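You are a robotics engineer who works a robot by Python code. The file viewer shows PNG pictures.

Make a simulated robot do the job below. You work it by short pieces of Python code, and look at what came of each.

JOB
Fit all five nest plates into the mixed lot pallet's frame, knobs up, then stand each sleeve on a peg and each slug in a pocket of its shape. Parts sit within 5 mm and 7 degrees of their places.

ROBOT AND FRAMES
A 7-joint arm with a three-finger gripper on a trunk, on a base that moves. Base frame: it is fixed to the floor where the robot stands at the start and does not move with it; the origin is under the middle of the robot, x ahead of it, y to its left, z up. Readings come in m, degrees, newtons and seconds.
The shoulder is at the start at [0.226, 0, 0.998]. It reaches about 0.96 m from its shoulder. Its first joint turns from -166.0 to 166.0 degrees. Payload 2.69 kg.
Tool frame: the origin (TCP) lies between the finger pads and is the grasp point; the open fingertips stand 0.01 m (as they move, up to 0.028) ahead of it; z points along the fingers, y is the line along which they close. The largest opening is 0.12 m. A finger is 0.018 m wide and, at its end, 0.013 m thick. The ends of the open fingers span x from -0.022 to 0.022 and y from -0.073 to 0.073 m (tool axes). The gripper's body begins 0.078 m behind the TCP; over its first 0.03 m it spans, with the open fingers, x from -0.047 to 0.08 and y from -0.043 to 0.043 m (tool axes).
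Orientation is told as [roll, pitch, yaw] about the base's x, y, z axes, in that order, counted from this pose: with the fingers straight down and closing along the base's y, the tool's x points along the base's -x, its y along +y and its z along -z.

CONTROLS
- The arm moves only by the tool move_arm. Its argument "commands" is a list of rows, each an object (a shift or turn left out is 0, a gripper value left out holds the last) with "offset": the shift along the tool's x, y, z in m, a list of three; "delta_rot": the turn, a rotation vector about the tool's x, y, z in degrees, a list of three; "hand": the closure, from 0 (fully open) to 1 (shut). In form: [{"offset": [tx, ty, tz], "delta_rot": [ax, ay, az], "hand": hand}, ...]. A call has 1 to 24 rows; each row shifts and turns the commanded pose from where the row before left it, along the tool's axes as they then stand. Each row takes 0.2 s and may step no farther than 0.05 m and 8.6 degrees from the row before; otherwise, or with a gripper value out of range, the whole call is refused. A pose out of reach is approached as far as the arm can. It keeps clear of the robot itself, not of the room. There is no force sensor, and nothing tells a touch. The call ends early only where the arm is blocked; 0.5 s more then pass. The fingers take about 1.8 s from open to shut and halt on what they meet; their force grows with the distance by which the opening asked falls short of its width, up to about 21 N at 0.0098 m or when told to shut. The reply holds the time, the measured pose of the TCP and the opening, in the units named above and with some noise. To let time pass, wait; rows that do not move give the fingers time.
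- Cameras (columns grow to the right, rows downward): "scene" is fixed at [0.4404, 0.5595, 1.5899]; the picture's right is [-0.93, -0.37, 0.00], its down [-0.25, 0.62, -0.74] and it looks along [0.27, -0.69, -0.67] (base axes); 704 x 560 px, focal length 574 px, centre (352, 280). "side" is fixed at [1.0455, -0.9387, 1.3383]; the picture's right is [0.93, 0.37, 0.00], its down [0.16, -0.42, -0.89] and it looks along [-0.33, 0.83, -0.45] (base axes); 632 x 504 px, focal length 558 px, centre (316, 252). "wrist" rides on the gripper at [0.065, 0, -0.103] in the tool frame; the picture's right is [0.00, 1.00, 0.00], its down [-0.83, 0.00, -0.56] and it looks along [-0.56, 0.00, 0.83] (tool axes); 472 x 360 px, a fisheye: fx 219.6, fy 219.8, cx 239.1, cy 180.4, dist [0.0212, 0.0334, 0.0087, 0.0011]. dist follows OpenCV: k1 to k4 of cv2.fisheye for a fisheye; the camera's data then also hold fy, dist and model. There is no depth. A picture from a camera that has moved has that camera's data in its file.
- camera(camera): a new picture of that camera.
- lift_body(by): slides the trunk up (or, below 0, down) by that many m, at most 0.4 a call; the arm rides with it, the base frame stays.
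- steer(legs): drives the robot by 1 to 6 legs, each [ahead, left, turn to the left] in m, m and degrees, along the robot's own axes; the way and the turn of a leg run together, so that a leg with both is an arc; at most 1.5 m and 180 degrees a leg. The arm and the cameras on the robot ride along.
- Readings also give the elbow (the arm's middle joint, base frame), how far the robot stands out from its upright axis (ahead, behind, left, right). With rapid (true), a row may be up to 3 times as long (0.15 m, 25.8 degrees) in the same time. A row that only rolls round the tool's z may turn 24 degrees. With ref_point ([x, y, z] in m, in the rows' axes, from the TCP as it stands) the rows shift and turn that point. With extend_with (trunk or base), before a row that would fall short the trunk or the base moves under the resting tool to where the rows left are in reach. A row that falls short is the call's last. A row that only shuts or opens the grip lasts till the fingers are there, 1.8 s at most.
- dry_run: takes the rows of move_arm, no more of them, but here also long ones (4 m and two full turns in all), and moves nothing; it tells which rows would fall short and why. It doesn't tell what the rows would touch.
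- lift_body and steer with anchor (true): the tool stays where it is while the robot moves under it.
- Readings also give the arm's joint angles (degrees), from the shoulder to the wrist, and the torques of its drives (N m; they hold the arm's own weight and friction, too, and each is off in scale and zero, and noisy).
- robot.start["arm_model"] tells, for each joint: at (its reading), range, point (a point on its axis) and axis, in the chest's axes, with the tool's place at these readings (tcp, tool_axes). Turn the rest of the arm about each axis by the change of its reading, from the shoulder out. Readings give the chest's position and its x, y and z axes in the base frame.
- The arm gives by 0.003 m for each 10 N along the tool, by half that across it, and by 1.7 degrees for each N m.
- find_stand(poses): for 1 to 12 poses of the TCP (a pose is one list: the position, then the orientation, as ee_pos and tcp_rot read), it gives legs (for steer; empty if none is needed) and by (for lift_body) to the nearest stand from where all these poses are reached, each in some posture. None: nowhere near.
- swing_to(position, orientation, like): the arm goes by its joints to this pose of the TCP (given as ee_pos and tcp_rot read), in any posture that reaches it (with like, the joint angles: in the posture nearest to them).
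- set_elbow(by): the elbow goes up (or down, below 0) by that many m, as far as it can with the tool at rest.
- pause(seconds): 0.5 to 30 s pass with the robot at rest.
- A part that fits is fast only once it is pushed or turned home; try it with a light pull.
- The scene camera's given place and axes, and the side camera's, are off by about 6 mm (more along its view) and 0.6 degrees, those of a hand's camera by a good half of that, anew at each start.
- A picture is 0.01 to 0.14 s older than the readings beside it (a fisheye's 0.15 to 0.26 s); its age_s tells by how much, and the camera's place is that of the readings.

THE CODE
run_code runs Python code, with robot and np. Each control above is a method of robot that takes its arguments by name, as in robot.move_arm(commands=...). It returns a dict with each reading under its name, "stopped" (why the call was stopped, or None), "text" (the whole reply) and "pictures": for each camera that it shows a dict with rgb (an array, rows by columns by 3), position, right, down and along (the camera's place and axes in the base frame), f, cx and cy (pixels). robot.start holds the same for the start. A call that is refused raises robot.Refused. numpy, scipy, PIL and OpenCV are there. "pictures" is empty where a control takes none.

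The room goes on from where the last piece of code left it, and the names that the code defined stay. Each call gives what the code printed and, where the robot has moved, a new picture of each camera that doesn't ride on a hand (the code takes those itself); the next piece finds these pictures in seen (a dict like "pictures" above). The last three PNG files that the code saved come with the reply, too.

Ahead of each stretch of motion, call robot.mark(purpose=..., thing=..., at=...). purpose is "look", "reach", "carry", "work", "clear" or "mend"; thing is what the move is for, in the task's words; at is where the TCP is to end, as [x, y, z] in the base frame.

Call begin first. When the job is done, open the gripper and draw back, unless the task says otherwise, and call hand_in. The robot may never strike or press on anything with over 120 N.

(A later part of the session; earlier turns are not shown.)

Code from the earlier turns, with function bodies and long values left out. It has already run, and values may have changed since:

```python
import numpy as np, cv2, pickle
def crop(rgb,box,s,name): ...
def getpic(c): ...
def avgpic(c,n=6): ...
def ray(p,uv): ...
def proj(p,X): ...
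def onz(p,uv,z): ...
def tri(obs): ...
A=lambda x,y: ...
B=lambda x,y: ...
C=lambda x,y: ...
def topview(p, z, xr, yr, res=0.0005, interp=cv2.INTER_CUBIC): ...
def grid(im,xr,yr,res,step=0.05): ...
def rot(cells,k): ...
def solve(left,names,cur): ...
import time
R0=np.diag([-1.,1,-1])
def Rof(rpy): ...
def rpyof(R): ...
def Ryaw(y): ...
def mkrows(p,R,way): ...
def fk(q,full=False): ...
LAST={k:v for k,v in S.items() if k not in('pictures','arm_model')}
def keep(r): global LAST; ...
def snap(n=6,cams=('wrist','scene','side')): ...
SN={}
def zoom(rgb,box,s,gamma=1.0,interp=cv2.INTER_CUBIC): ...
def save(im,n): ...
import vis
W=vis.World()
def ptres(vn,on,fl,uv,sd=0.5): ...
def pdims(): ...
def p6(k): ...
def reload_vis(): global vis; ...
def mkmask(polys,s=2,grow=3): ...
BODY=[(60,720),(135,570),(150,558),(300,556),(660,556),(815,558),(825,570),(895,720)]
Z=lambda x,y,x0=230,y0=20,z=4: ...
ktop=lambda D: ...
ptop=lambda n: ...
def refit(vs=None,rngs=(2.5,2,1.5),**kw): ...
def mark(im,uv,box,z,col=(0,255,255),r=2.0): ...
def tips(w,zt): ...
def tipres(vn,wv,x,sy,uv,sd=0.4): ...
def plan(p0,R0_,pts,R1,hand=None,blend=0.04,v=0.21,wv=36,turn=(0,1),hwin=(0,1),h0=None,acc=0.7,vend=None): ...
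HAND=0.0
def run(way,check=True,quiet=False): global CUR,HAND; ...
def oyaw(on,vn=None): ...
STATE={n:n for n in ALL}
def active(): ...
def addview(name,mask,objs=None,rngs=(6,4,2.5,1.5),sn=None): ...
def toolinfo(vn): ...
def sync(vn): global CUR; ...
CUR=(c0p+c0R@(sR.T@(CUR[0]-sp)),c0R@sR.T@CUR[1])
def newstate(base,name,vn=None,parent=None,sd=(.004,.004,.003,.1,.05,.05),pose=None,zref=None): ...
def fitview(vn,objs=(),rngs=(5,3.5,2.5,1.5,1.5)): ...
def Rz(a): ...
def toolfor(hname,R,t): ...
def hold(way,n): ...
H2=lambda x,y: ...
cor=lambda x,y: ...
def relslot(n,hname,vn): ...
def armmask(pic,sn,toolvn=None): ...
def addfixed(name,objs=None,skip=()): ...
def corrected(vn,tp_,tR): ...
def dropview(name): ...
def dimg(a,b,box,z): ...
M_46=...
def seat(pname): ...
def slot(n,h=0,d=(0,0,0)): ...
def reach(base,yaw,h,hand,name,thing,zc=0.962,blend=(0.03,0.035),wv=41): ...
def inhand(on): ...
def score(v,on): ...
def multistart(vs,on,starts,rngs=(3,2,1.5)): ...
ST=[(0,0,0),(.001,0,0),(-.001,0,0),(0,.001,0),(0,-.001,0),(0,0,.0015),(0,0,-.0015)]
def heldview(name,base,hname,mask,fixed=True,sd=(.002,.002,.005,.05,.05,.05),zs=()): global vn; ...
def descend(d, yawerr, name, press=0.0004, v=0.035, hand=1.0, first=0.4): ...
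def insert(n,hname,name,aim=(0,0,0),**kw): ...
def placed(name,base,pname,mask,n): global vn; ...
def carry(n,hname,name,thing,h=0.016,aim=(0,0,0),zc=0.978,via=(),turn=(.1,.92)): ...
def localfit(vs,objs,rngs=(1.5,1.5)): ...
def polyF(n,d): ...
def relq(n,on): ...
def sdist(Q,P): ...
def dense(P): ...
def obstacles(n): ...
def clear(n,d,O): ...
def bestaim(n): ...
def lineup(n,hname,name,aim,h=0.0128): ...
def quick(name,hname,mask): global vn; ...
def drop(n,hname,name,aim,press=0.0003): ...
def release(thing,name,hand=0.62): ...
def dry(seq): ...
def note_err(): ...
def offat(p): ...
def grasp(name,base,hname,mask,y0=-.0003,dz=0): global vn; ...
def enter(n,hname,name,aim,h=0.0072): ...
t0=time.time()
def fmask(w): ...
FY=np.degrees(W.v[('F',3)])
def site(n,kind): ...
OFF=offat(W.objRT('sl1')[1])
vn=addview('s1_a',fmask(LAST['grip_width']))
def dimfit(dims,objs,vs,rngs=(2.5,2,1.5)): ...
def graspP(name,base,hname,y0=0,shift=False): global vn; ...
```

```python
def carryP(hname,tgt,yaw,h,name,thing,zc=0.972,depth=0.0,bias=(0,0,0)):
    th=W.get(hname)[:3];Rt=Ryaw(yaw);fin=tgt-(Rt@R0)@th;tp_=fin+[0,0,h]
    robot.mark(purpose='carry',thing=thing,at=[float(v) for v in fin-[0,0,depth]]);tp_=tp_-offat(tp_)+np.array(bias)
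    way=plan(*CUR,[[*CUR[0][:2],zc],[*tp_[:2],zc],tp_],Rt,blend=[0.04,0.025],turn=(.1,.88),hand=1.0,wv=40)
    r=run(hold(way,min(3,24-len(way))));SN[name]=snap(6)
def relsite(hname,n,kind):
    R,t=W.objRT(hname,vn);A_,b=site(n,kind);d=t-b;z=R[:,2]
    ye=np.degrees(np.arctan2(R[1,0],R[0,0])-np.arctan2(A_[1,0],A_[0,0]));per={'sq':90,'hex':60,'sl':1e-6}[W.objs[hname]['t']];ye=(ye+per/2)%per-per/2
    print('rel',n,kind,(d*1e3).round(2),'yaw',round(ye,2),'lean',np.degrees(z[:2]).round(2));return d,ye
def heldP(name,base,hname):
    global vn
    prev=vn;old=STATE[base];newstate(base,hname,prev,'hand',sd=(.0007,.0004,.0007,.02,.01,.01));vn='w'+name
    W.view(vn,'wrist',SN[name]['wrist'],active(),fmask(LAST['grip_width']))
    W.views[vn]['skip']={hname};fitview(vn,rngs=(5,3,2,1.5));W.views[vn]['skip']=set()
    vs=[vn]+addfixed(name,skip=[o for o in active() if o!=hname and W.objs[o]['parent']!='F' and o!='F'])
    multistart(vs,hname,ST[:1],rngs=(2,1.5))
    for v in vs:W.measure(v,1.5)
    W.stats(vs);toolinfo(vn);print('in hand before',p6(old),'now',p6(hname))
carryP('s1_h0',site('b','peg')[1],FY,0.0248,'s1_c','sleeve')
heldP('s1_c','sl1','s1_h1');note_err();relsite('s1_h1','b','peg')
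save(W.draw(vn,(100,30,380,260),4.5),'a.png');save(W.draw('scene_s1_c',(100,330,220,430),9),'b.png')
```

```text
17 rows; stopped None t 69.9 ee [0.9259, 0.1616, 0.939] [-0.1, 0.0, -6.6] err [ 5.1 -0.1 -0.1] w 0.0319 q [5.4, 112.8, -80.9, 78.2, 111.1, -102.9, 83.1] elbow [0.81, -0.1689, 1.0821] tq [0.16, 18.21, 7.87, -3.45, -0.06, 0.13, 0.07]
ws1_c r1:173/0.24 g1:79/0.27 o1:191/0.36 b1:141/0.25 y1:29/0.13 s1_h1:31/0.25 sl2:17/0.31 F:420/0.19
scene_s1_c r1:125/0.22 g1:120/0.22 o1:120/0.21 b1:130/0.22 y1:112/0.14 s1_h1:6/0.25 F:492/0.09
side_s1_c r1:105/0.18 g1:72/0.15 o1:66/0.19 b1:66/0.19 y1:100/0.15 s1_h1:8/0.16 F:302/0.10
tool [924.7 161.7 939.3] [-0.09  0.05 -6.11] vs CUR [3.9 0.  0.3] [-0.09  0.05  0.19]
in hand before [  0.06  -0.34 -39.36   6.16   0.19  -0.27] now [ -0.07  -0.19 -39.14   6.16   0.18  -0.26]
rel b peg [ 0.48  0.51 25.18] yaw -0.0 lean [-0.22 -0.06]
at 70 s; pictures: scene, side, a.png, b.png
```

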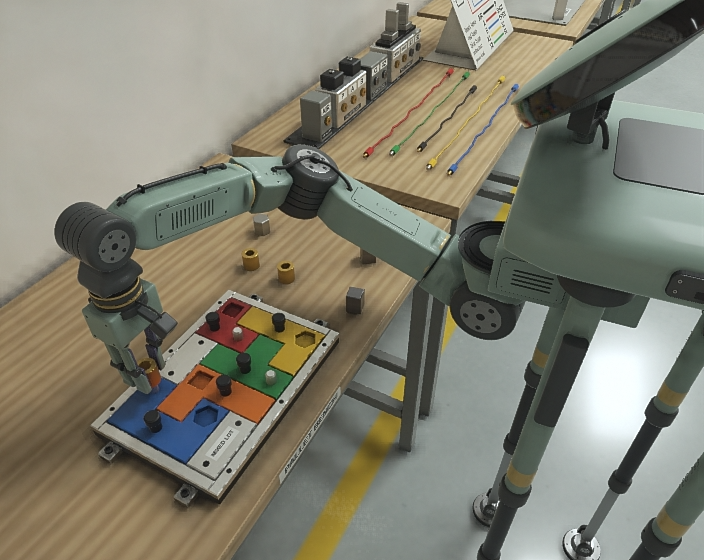

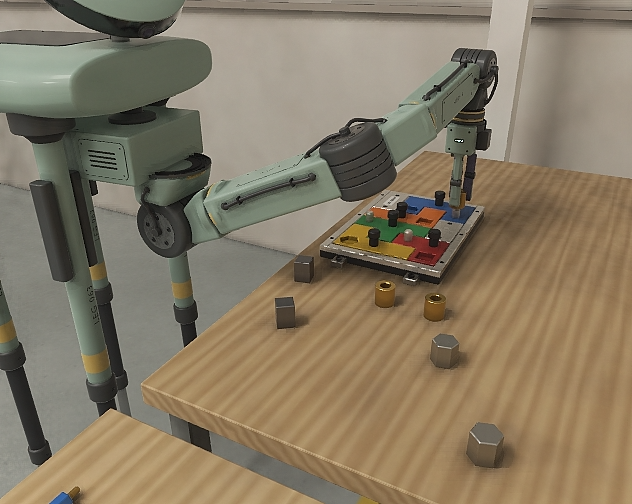

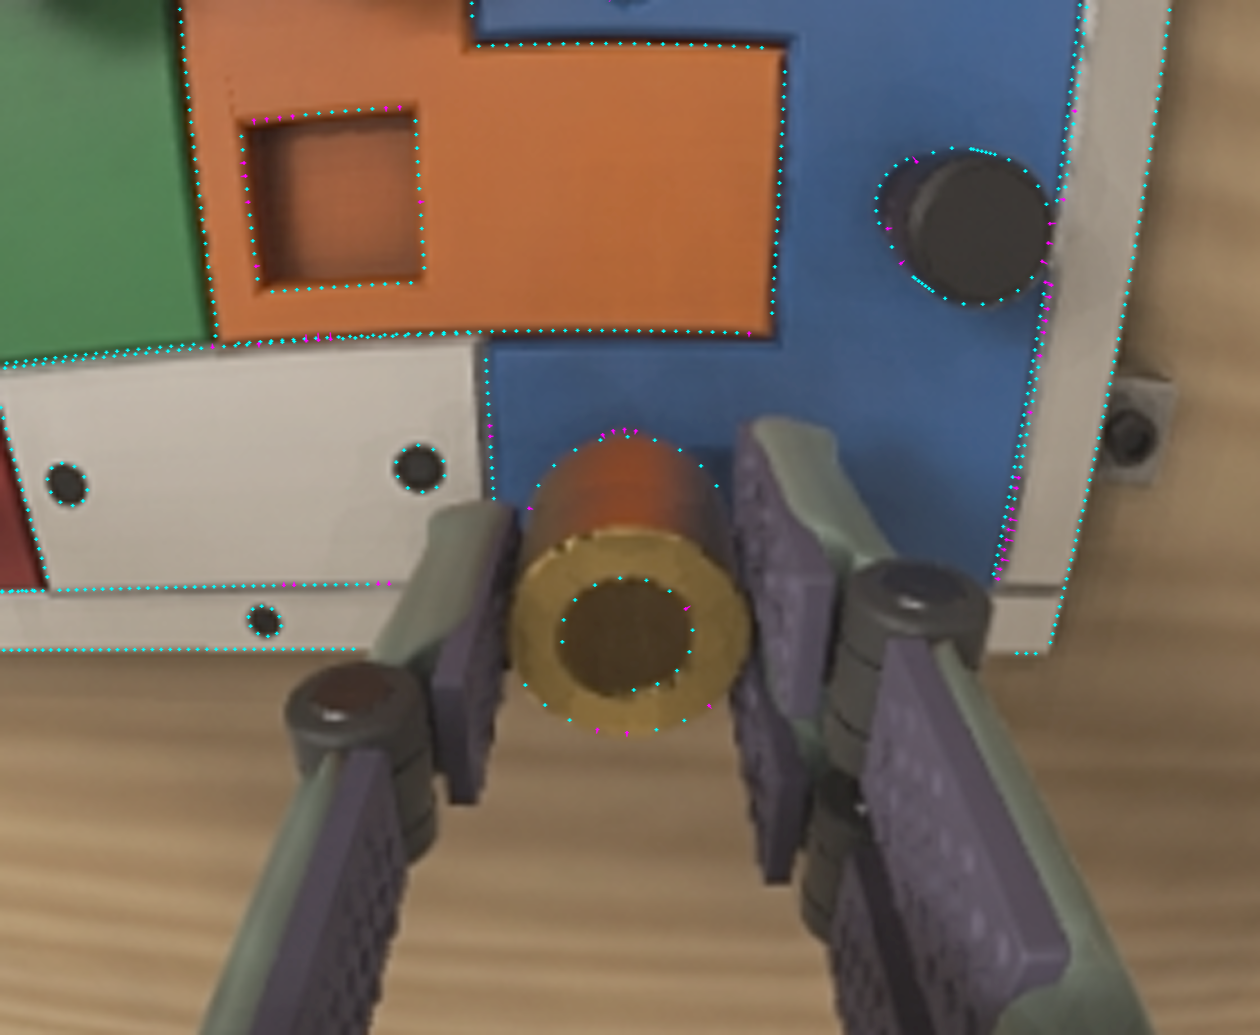

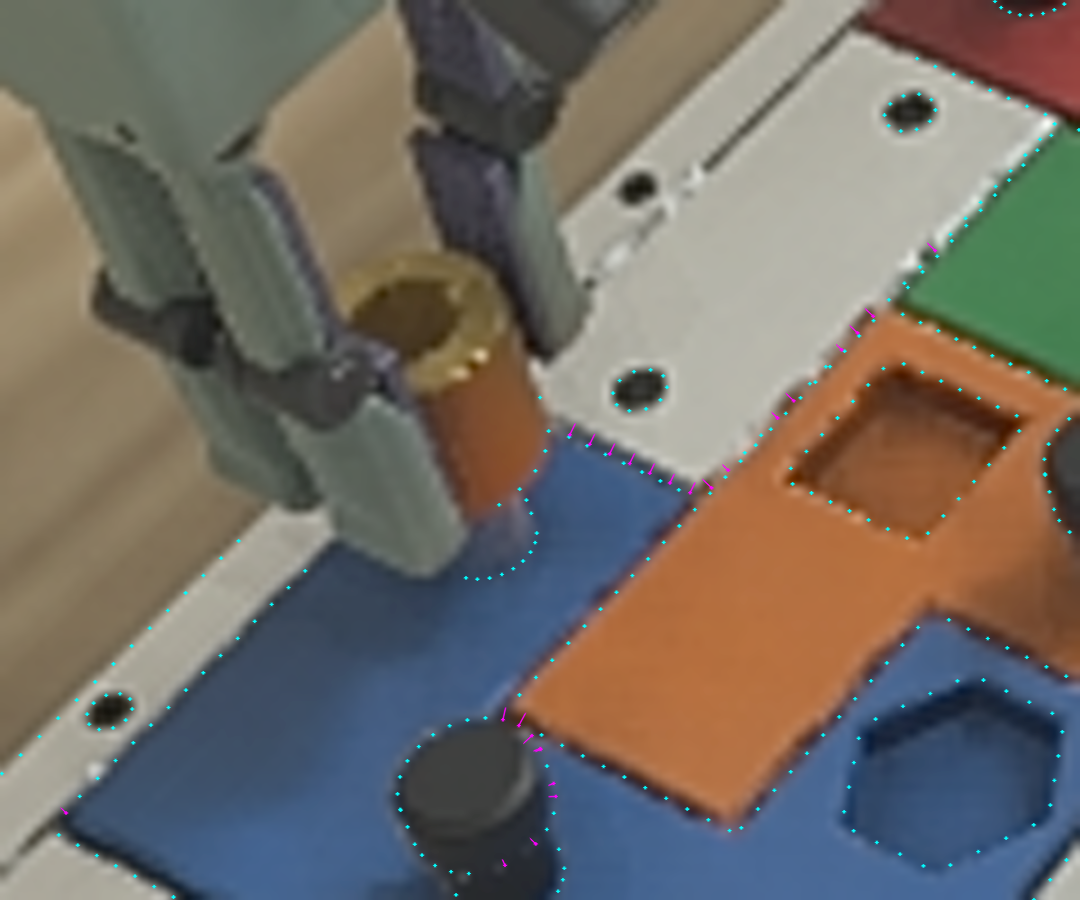

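```python
def stepP(hname,n,kind,h,name,gain=1.0,fr=(.1,.55,1,1,1),aim=(0,0),lateral=True):
    d,ye=relsite(hname,n,kind);d=d-np.array([aim[0]*1e-3,aim[1]*1e-3,h]);d[:2]*=gain
    R1=Rz(-ye)@CUR[1] if abs(ye)>.5 else CUR[1]
    way=[(CUR[0]-np.array([d[0],d[1],d[2]*s]),R1,1.0) for s in fr]
    r=run(way);SN[name]=snap(6);quick(name,hname,fmask(LAST['grip_width']));return relsite(hname,n,kind)
d,_=stepP('s1_h1','b','peg',0.015,'s1_e')
def same(a,b,box=(215,150,265,195)):
    x0,y0,x1,y1=box;A_=SN[a]['wrist']['rgb'][y0:y1,x0:x1].astype(np.float32).mean(2);B_=SN[b]['wrist']['rgb'][y0:y1,x0:x1].astype(np.float32).mean(2)
    return np.round(cv2.phaseCorrelate(A_,B_,cv2.createHanningWindow(A_.shape[::-1],cv2.CV_32F))[0],2)
print('part shift px',same('s1_c','s1_e'))
save(W.draw(vn,(100,30,380,260),4.5),'a.png');save(zoom(SN['s1_e']['scene']['rgb'],(100,330,220,430),8,.8),'b.png')
```

```text
rel b peg [ 0.48  0.51 25.18] yaw -0.0 lean [-0.22 -0.06]
5 rows; stopped None t 71.0 ee [0.9243, 0.1597, 0.9313] [0.1, -0.1, -6.4] err [ 4.  -1.5  2.4] w 0.0319 q [6.2, 112.1, -80.9, 79.9, 110.6, -102.1, 83.7] elbow [0.8142, -0.1717, 1.0804] tq [0.01, 16.17, 7.17, -2.75, 0.35, -0.35, 0.15]
ws1_e r1:178/0.19 g1:79/0.24 o1:200/0.22 b1:143/0.40 y1:27/0.06 s1_h1:30/0.27 sl2:15/0.30 F:409/0.19
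tool [922.8 160.3 931.7] [ 0.13 -0.12 -6.06] vs CUR [ 2.5 -0.8  2.8] [ 0.13 -0.12  0.25]
rel b peg [-1.24 -0.72 17.5 ] yaw 0.0 lean [-0.41 -0.26]
part shift px [-0.07  0.63]
at 71 s; pictures: scene, side, a.png, b.png
```

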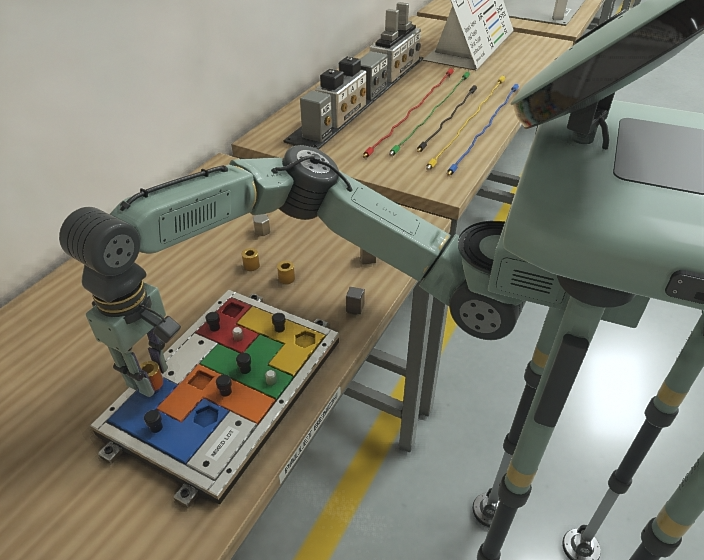

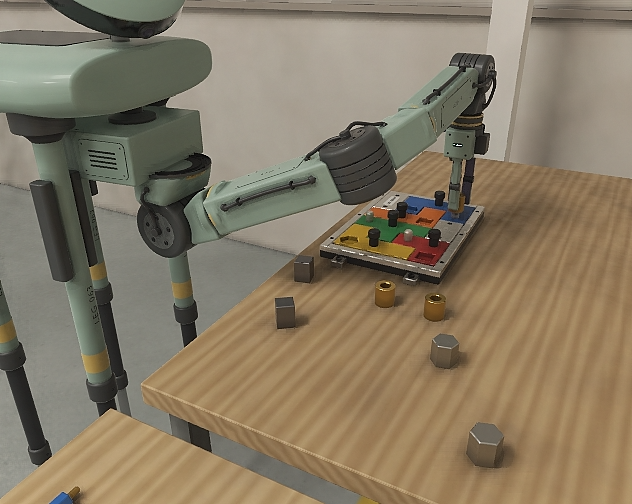

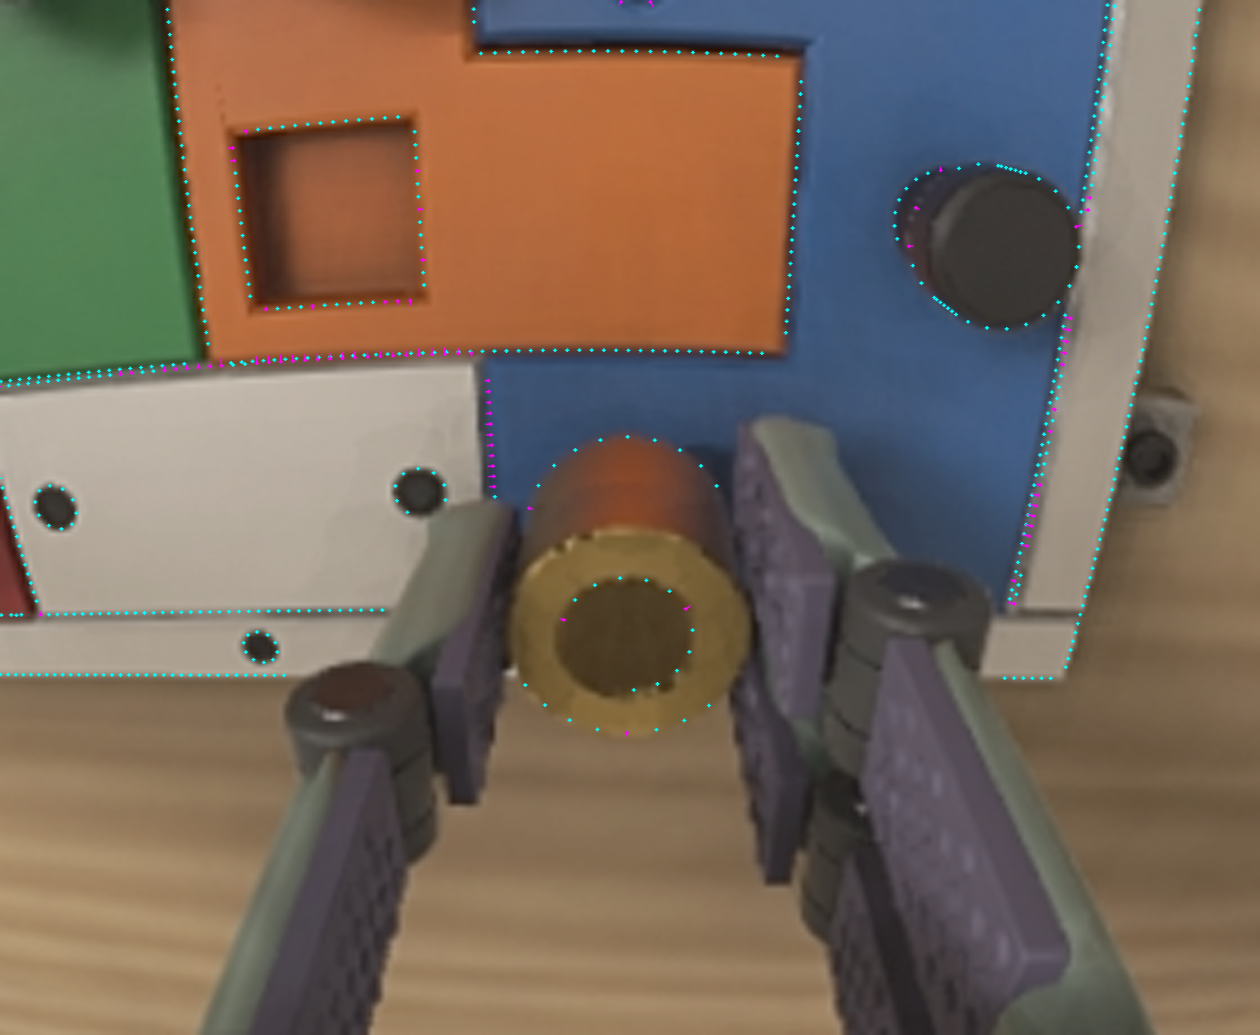

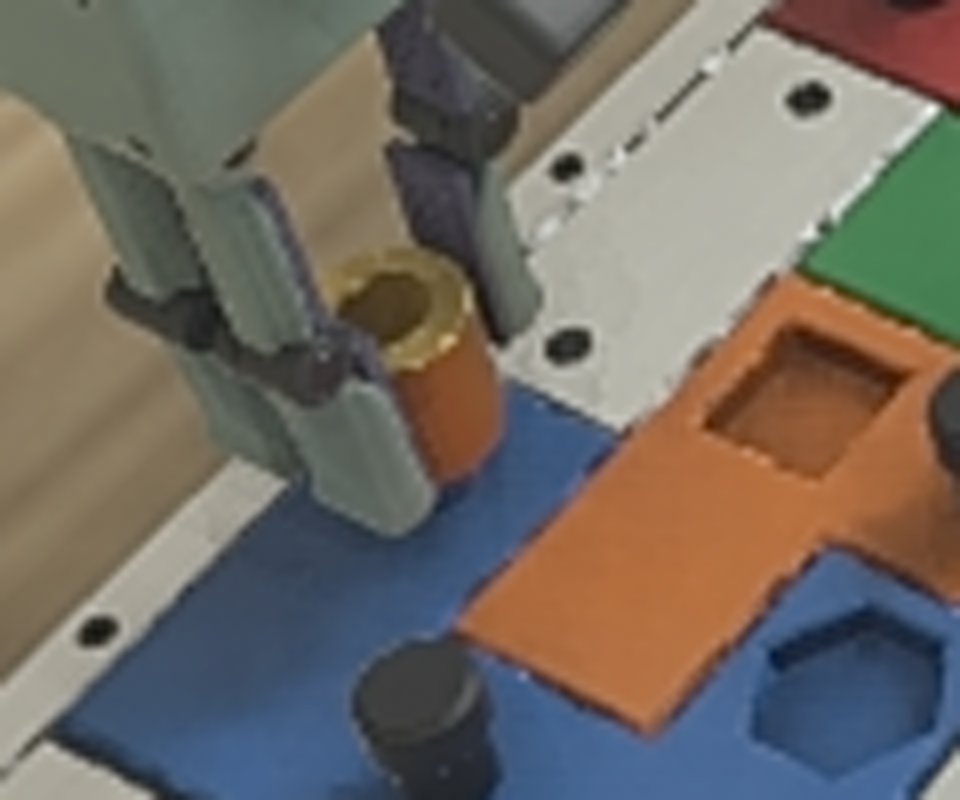

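```python
d,_=stepP('s1_h1','b','peg',0.0020,'s1_d',gain=0.85,fr=(.02,.2,.6,1,1,1))
print('part shift px',same('s1_c','s1_d'))
save(W.draw(vn,(100,30,380,260),4.5),'a.png');save(zoom(SN['s1_d']['scene']['rgb'],(100,330,220,430),8,.8),'b.png')
```

```text
rel b peg [-1.24 -0.72 17.5 ] yaw 0.0 lean [-0.41 -0.26]
6 rows; stopped None t 72.3 ee [0.925, 0.1617, 0.9153] [-0.1, 0.1, -6.6] err [ 3.6 -0.1  1.9] w 0.0319 q [6.3, 110.6, -81.5, 80.8, 109.5, -101.2, 84.1] elbow [0.8175, -0.1729, 1.07] tq [-0.34, 16.84, 7.44, -3.5, -0.19, 0.13, 0.09]
ws1_d r1:181/0.23 g1:71/0.35 o1:198/0.37 b1:124/0.23 y1:17/0.06 s1_h1:30/0.21 sl2:8/0.39 F:431/0.27
tool [924.9 161.1 915.4] [-0.19  0.12 -6.14] vs CUR [ 3.5 -0.6  2. ] [-0.19  0.12  0.17]
rel b peg [ 0.62 -0.12  1.19] yaw -0.0 lean [-0.14  0.02]
part shift px [-0.29  0.73]
at 72 s; pictures: scene, side, a.png, b.png
```

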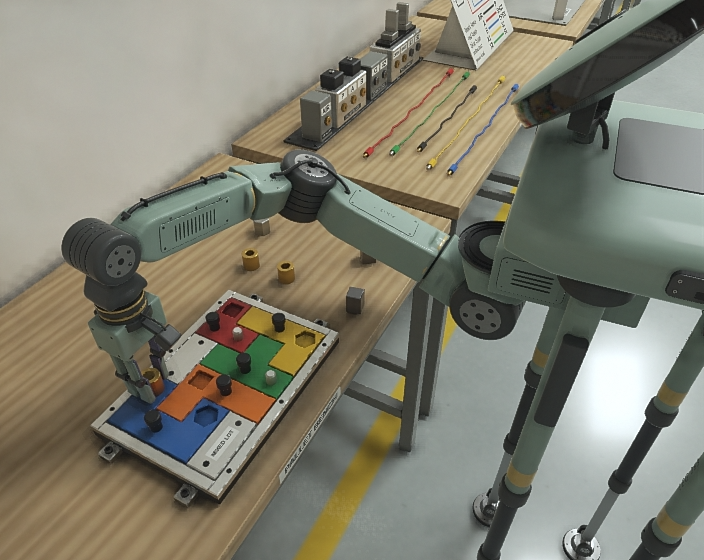

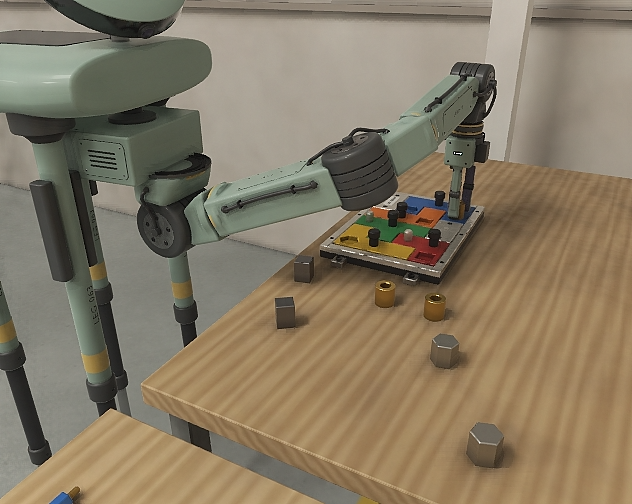

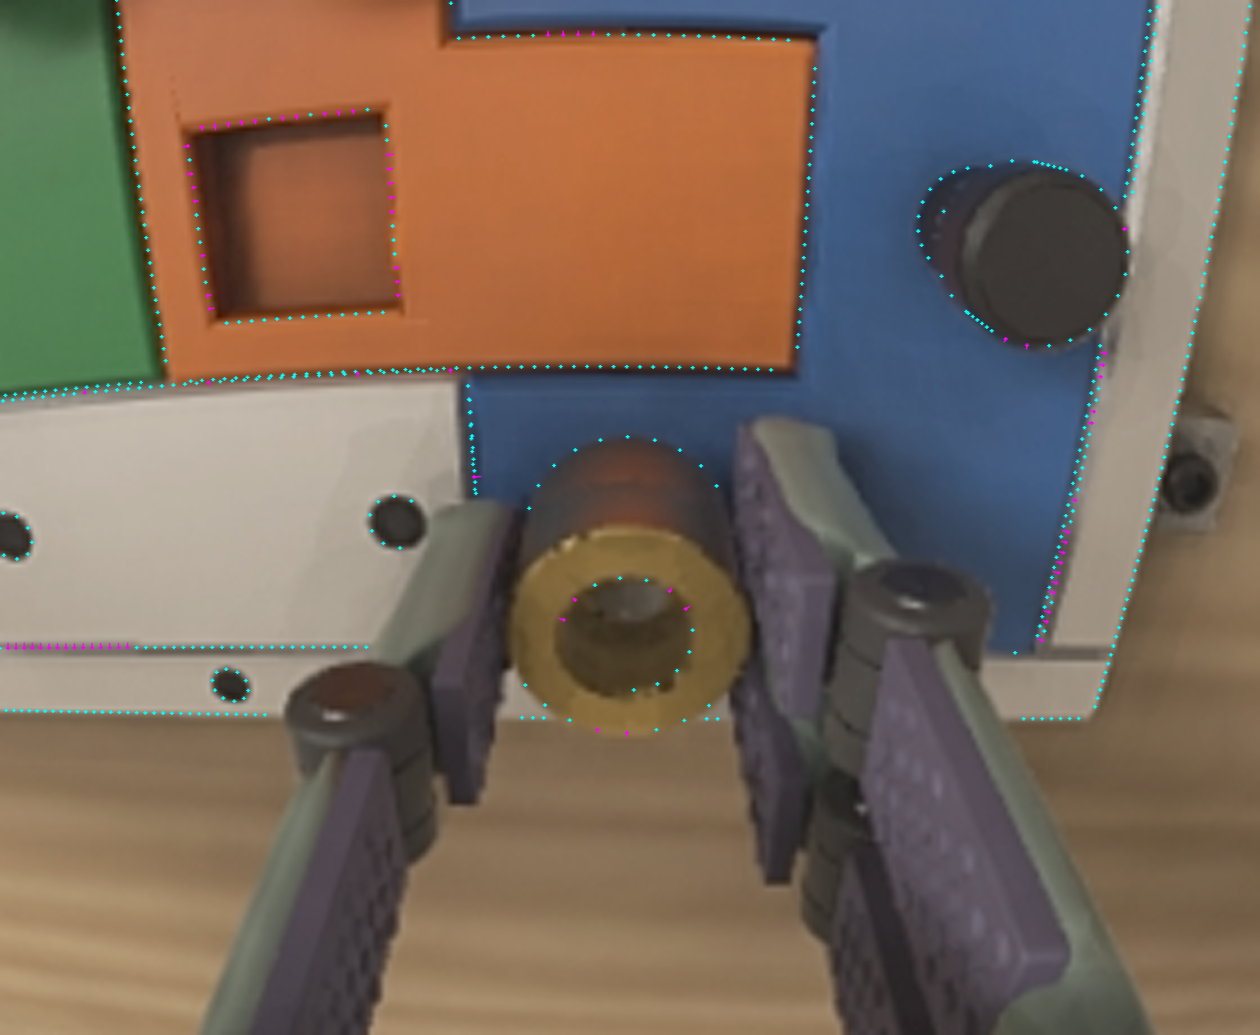

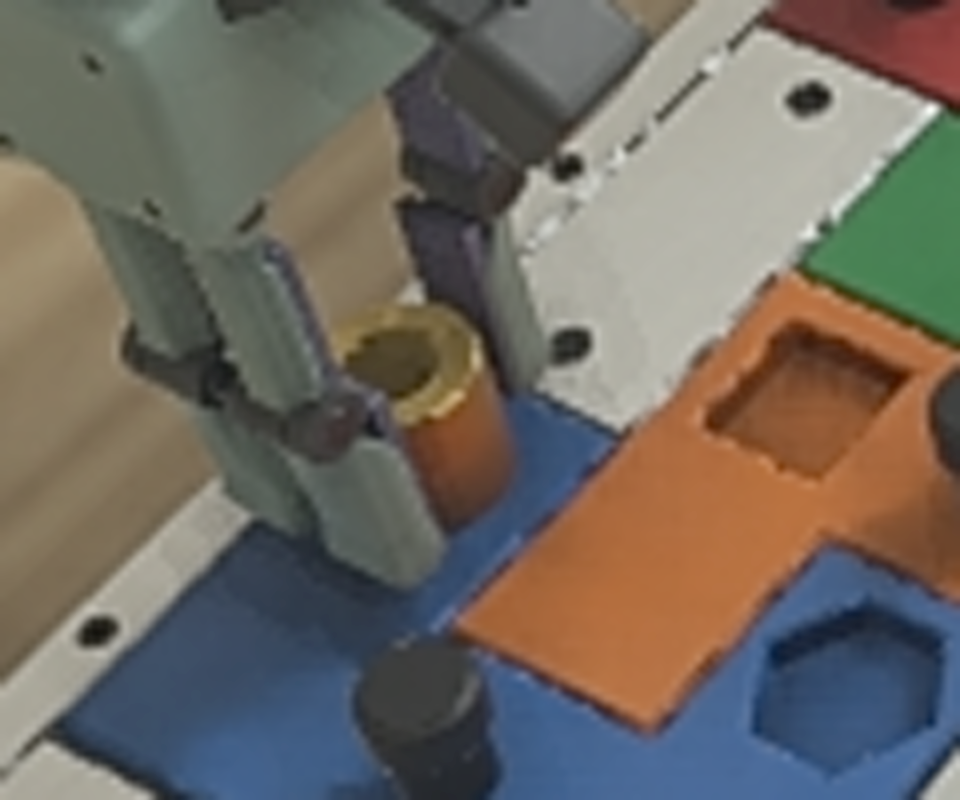

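```python
def setdown(dz,thing,name,hand=0.535):
    if dz>0.0004:
        p=CUR[0]-[0,0,dz];run([(p,CUR[1],1.0)]*2)
    release(thing,name,hand)
def placedP(name,base,pname,n,kind,depth=0.0,yaw=None):
    global vn
    R,t=site(n,kind)
    if yaw is not None: R=Rz(yaw)
    newstate(base,pname,None,'F',sd=(.002,.002,.003,.05,.02,.02),pose=(R,t-[0,0,depth]))
    vn='w'+name;W.view(vn,'wrist',SN[name]['wrist'],active(),fmask(LAST['grip_width']))
    W.views[vn]['skip']={pname};fitview(vn,rngs=(5,3,2,1.5));W.views[vn]['skip']=set()
    fv=addfixed(name,skip=[o for o in active() if o!='F' and W.objs[o]['parent']!='F'])
    multistart(fv+[vn],pname,ST);W.stats([vn]);relsite(pname,n,kind)
setdown(0.0012,'sleeve','s1_o')
for v in('s1_e','s1_d'): dropview(v)
placedP('s1_o','sl1','s1','b','peg')
save(W.draw(vn,(100,30,380,260),4),'b.png')
assert abs(W.objRT('s1')[1][2]-site('b','peg')[1][2])<.002
OFF=offat(W.objRT('sl2')[1]);print(OFF)
r=reach('sl2',FY,0.038,0.535,'s2_a','sleeve',zc=0.965,blend=(0.026,0.04))
vn=addview('s2_a',fmask(LAST['grip_width']));W.stats([vn]);toolinfo(vn);inhand('sl2');note_err()
save(W.draw(vn,(0,0,472,290),3),'a.png')
```

```text
2 rows; stopped None t 72.8 ee [0.925, 0.1617, 0.9153] [-0.1, 0.1, -6.6] err [ 3.6 -0.1  3.1] w 0.0319 q [6.3, 110.6, -81.5, 80.8, 109.5, -101.1, 84.1] elbow [0.8175, -0.1729, 1.07] tq [0.3, 15.48, 6.86, -2.36, -0.13, 0.24, 0.14]
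1 rows; stopped None t 73.6 ee [0.9248, 0.1613, 0.9147] [0.0, 0.1, -6.6] err [ 3.4 -0.5  2.5] w 0.0562 q [6.3, 110.5, -81.6, 80.9, 109.4, -101.0, 84.1] elbow [0.8158, -0.1732, 1.0672] tq [0.04, 17.73, 7.51, -2.59, -0.04, 0.09, 0.16]
ws1_o r1:177/0.18 g1:68/0.15 o1:198/0.43 b1:129/0.26 y1:16/0.14 sl2:6/0.25 F:393/0.27 s1:67/0.20
rel b peg [ 0.71 -0.15  1.34] yaw -0.0 lean [-0.01 -0.31]
[ 0.00121742 -0.00161936  0.000977  ]
15 rows; stopped None t 76.7 ee [0.9496, -0.1811, 0.8863] [-0.1, 0.0, -6.6] err [ 2.7 -0.6  1. ] w 0.0562 q [54.7, 104.6, -74.0, 102.8, 108.2, -101.8, 58.1] elbow [0.7074, -0.4364, 1.0369] tq [0.03, 14.43, 7.36, -2.91, -0.16, 0.18, 0.03]
ws2_a r1:58/0.26 sl2:66/0.32 sl3:23/0.44 hex1:42/0.26 hex2:49/0.20 F:93/0.19
tool [ 950.1 -180.8  886.5] [ 0.07  0.03 -6.23] vs CUR [ 3.3 -0.3  1.2] [0.07 0.03 0.08]
sl2 under hand [ -1.87  -1.6  -38.19] [-0.07 -0.02  6.23]
at 77 s; pictures: scene, side, b.png, a.png
```

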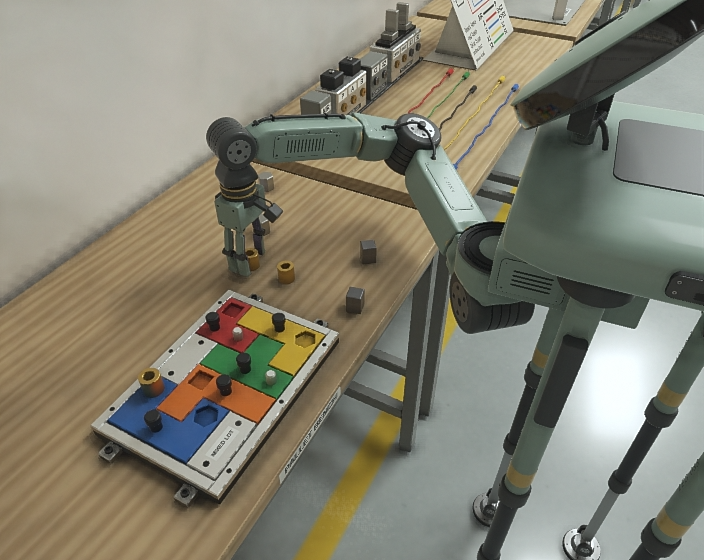

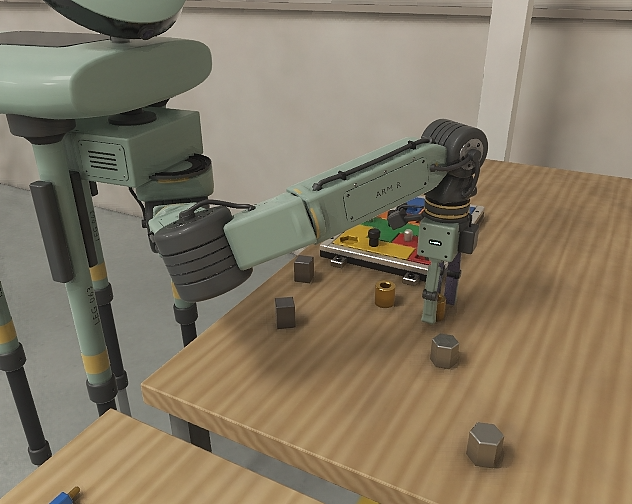

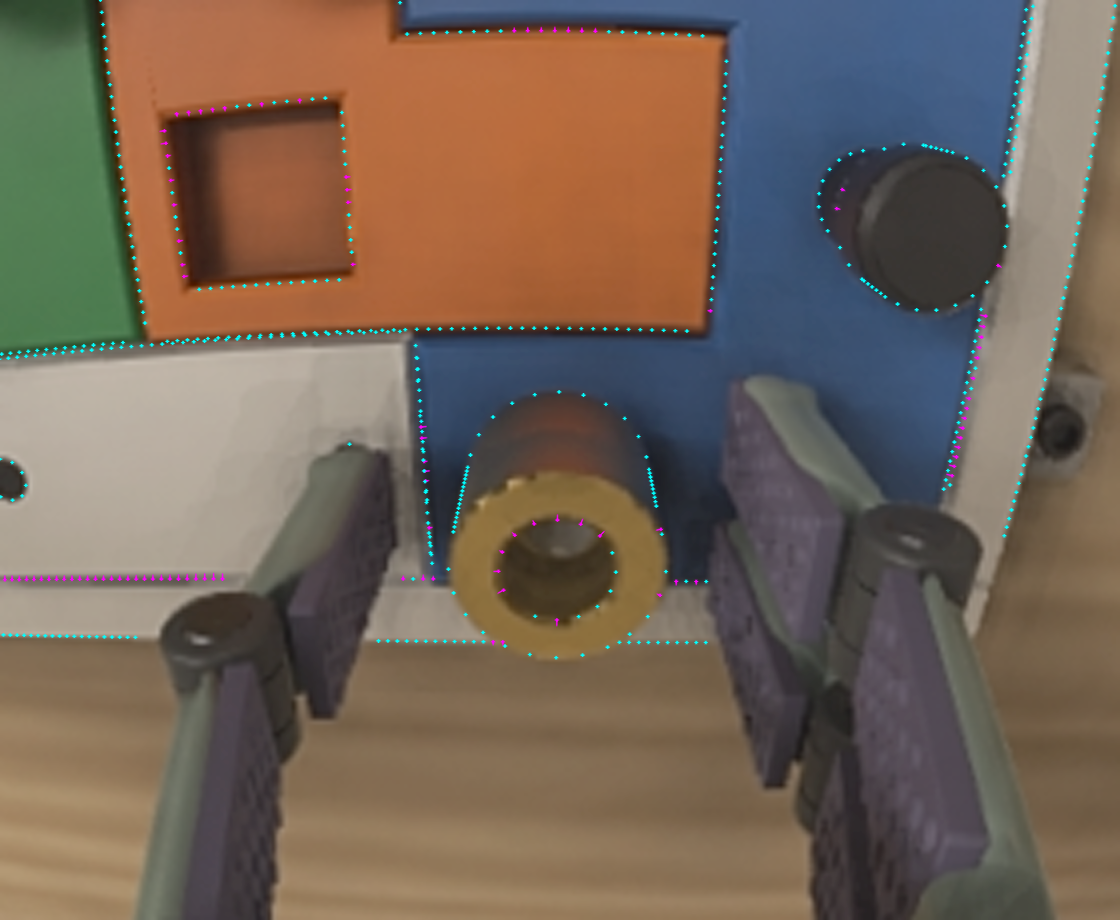

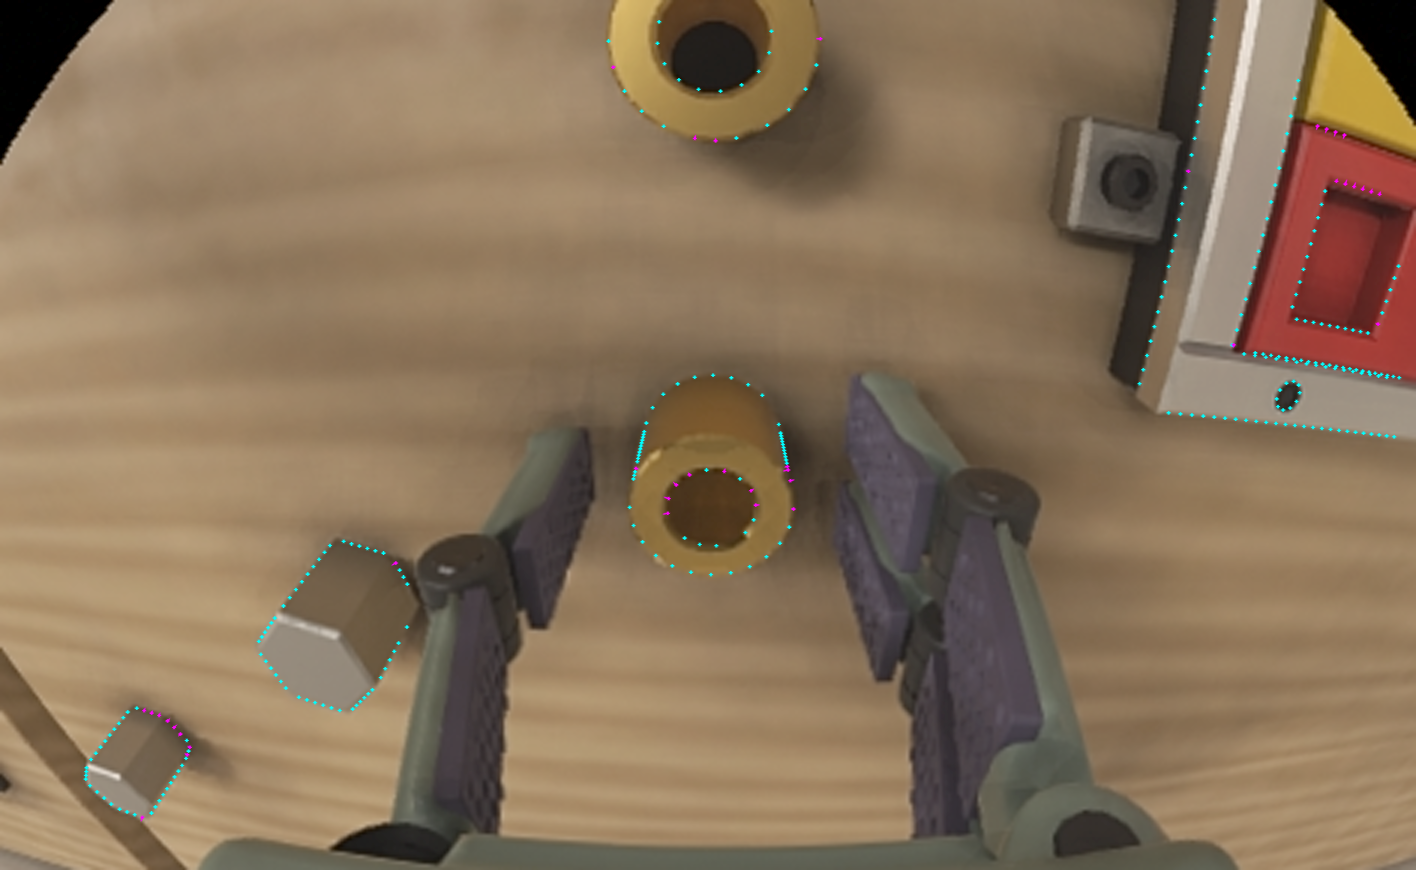

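```python
SEAT=0.0012
def graspP(name,base,hname,y0=-.0002):
    global vn
    A_,b=W.tool(vn);t=W.objRT(STATE[base],vn)[1];Ah=A_@R0;e=Ah.T@(t-b)
    d=Ah@np.array([e[0] if abs(e[0])>2.2e-3 else 0,e[1] if abs(e[1])>3e-3 else 0,0])*.7;p=CUR[0]+d
    r=run(([(p,CUR[1],HAND+.06)] if d.any() else [])+[(p,CUR[1],1.0)]*2);SN[name]=snap(6)
    prev=vn;newstate(base,hname,prev,'hand',sd=(.002,.0005,.0004,.05,.005,.005))
    W.v[(hname,1)]=W.m[(hname,1)]=y0
    if d.any(): W.v[(hname,0)]=W.m[(hname,0)]=0
    vn='w'+name;W.view(vn,'wrist',SN[name]['wrist'],active(),fmask(LAST['grip_width']))
    W.views[vn]['skip']={hname};fitview(vn,rngs=(4,3,2,1.5));W.views[vn]['skip']=set()
    multistart([vn],hname,ST[:3]+[(-W.v[(hname,0)],)]);W.stats([vn]);print('in hand',p6(hname))
graspP('s2_g','sl2','s2_h0');save(W.draw(vn,(170,100,310,240),5),'b.png')
assert 0.030<LAST['grip_width']<0.034
carryP('s2_h0',site('r','peg')[1],FY,0.0248,'s2_c','sleeve')
heldP('s2_c','sl2','s2_h1');note_err();relsite('s2_h1','r','peg')
save(W.draw(vn,(100,30,380,260),4.5),'a.png')
```

```text
2 rows; stopped None t 77.9 ee [0.9494, -0.1809, 0.8863] [-0.1, 0.0, -6.6] err [ 2.5 -0.4  1. ] w 0.032 q [54.7, 104.6, -74.0, 102.8, 108.2, -101.9, 58.2] elbow [0.7063, -0.4321, 1.0362] tq [0.02, 14.59, 7.79, -2.9, -0.15, 0.28, 0.21]
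ws2_g r1:56/0.18 sl3:24/0.46 hex1:41/0.19 hex2:52/0.15 F:94/0.17 s2_h0:32/0.34
in hand [ -1.43  -0.42 -38.09   6.23  -0.04  -0.08]
13 rows; stopped None t 80.6 ee [0.859, 0.0204, 0.9351] [-0.1, 0.0, -6.6] err [ 2.3  1.4 -1.6] w 0.032 q [33.1, 113.6, -70.8, 107.2, 118.6, -99.8, 86.8] elbow [0.771, -0.3207, 1.0918] tq [-0.18, 13.03, 7.14, -5.17, -0.14, 0.14, 0.13]
ws2_c r1:70/0.19 g1:178/0.39 o1:174/0.31 b1:154/0.15 y1:139/0.33 s1:61/0.20 s2_h1:32/0.28 sl3:59/0.19 hex1:36/0.24 hex2:33/0.08 sq2:6/0.37 F:340/0.23
scene_s2_c r1:18/0.30 g1:122/0.21 o1:121/0.25 b1:121/0.27 y1:101/0.17 s1:54/0.12 s2_h1:6/0.33 F:486/0.10
side_s2_c r1:90/0.20 g1:66/0.22 o1:25/0.21 b1:40/0.24 y1:101/0.15 s1:48/0.21 s2_h1:6/0.15 F:331/0.10
tool [859.6  19.7 935.5] [-0.09  0.08 -6.19] vs CUR [ 2.9  0.7 -1.2] [-0.09  0.08  0.12]
in hand before [ -1.43  -0.42 -38.09   6.23  -0.04  -0.08] now [ -1.27  -0.34 -37.69   6.23   0.08  -0.18]
rel r peg [ 0.47  0.94 22.85] yaw 0.0 lean [-0.1   0.02]
at 81 s; pictures: scene, side, b.png, a.png
```

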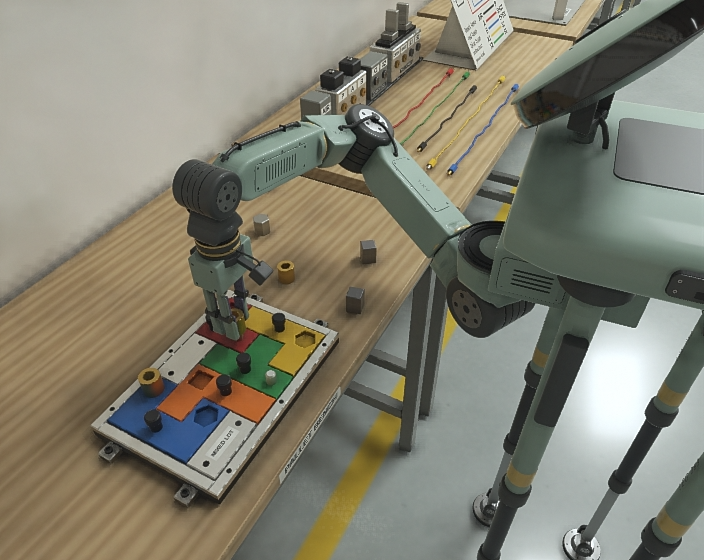

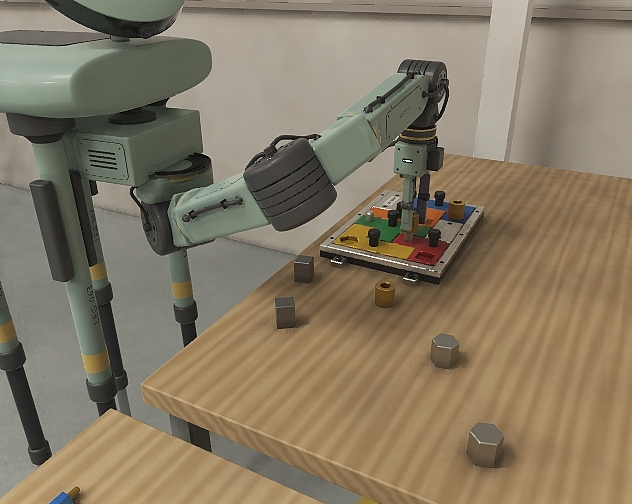

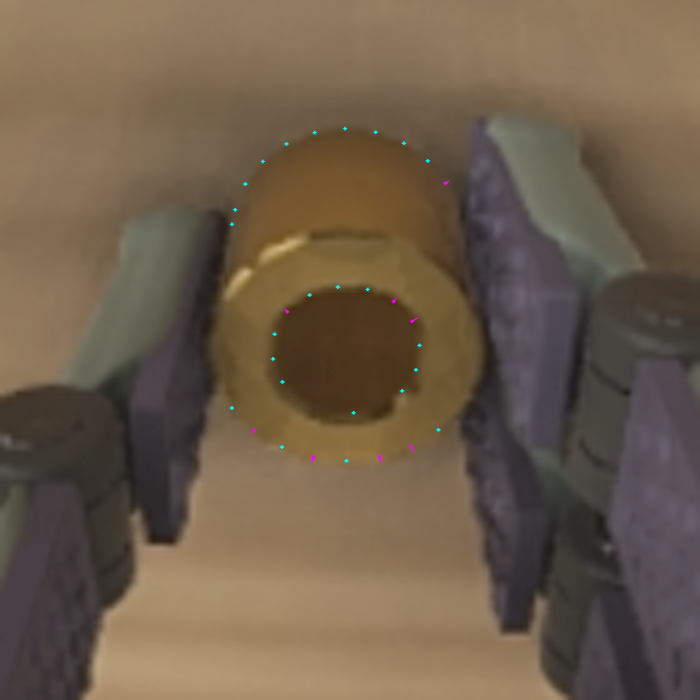

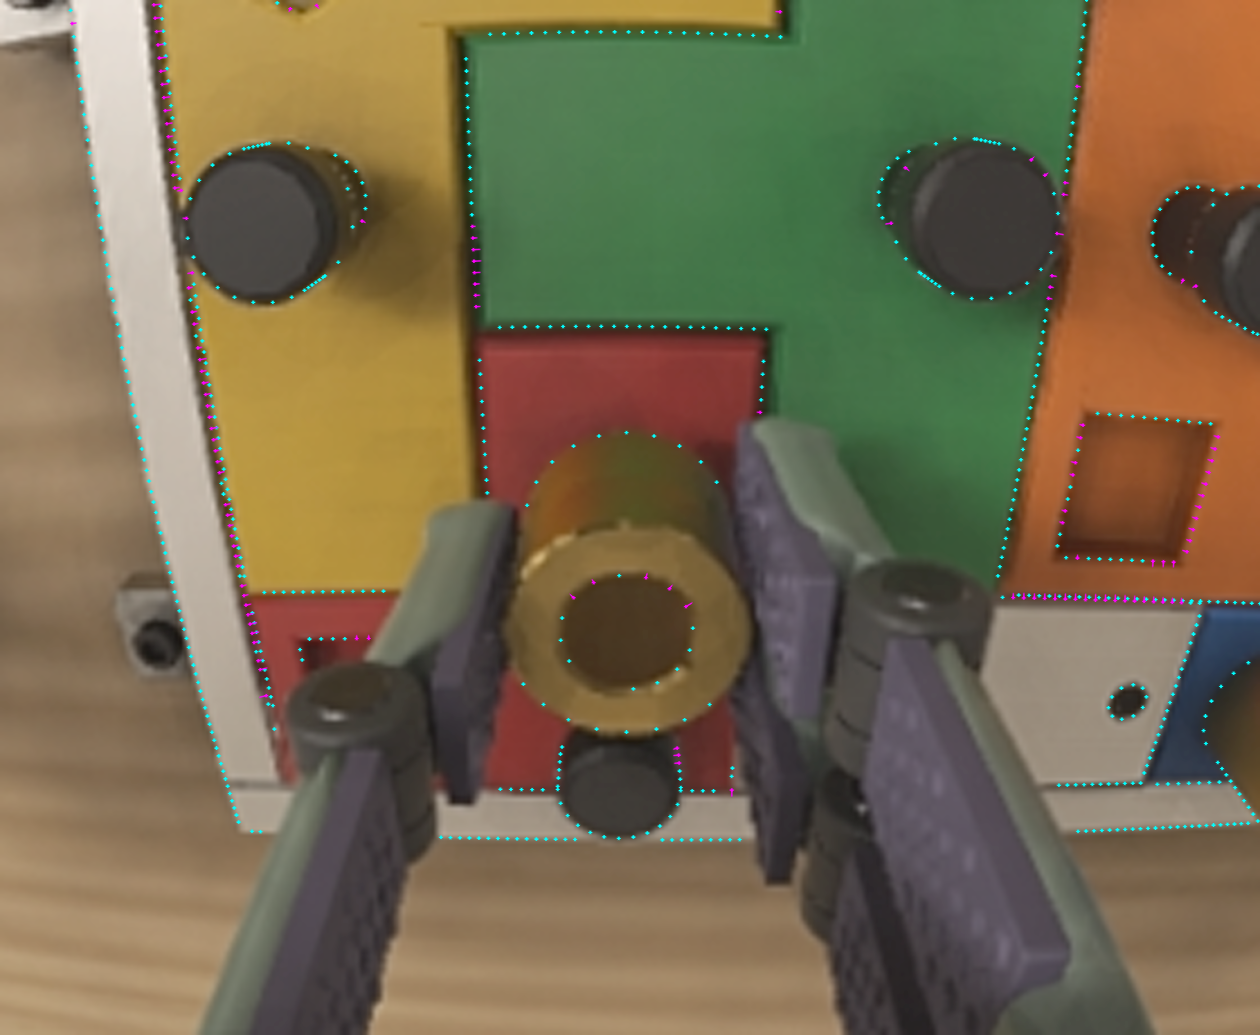

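```python
def stepP(hname,n,kind,h,name,rho=0.5,fr=(.1,.55,1,1,1),aim=(0,0),yawtol=.6):
    d,ye=relsite(hname,n,kind);d=d-np.array([aim[0]*1e-3,aim[1]*1e-3,h])
    e=W.tool(vn)[1]-CUR[0];m=offat(CUR[0]);m[2]=.001;d=d-(1-rho)*(e-m)
    R1=Rz(-ye)@CUR[1] if abs(ye)>yawtol else CUR[1]
    way=[(CUR[0]-np.array([d[0],d[1],d[2]*s]),R1,1.0) for s in fr]
    r=run(way);SN[name]=snap(6);quick(name,hname,fmask(LAST['grip_width']));return relsite(hname,n,kind)
d,_=stepP('s2_h1','r','peg',0.0145,'s2_e');sh=same('s2_c','s2_e');print('part shift',sh)
if d[2]<0.018 and np.abs(sh).max()<1.5:
    note_err();d,_=stepP('s2_h1','r','peg',SEAT-.0003,'s2_d',fr=(.15,.6,1,1,1));print('part shift',same('s2_c','s2_d'))
save(W.draw(vn,(100,30,380,260),4.5),'a.png')
```

```text
rel r peg [ 0.47  0.94 22.85] yaw 0.0 lean [-0.1   0.02]
5 rows; stopped None t 81.7 ee [0.8598, 0.0184, 0.9291] [-0.1, 0.1, -6.6] err [ 3.4 -0.   1.9] w 0.032 q [33.4, 113.0, -71.2, 108.2, 118.0, -99.2, 87.1] elbow [0.7705, -0.3233, 1.0856] tq [-0.41, 13.33, 7.21, -5.36, -0.13, 0.18, 0.15]
ws2_e r1:65/0.21 g1:178/0.48 o1:185/0.36 b1:140/0.15 y1:140/0.32 s1:62/0.24 s2_h1:29/0.29 sl3:60/0.23 hex1:36/0.19 hex2:34/0.08 F:341/0.22
tool [859.1  17.9 927.8] [-0.09  0.15 -6.19] vs CUR [ 2.7 -0.5  0.6] [-0.09  0.15  0.12]
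rel r peg [-0.03 -0.81 15.2 ] yaw -0.0 lean [-0.03  0.02]
part shift [-0.15  0.56]
rel r peg [-0.03 -0.81 15.2 ] yaw -0.0 lean [-0.03  0.02]
5 rows; stopped None t 82.8 ee [0.8611, 0.0179, 0.9148] [0.0, 0.0, -6.6] err [ 4.6 -1.1  2.1] w 0.032 q [33.4, 111.9, -72.3, 109.5, 116.8, -98.2, 87.6] elbow [0.774, -0.3277, 1.0811] tq [-0.12, 12.65, 7.49, -5.05, -0.13, 0.15, 0.18]
ws2_d r1:83/0.17 g1:179/0.38 o1:187/0.28 b1:115/0.21 y1:136/0.36 s1:64/0.29 s2_h1:30/0.40 sl3:60/0.23 hex1:36/0.22 hex2:34/0.11 F:353/0.21
tool [859.2  18.5 914.3] [-0.07  0.12 -6.16] vs CUR [ 2.7 -0.5  1.6] [-0.07  0.12  0.14]
rel r peg [ 0.06 -0.22  1.66] yaw -0.0 lean [-0.06  0.  ]
part shift [-0.07  0.47]
at 83 s; pictures: scene, side, a.png
```

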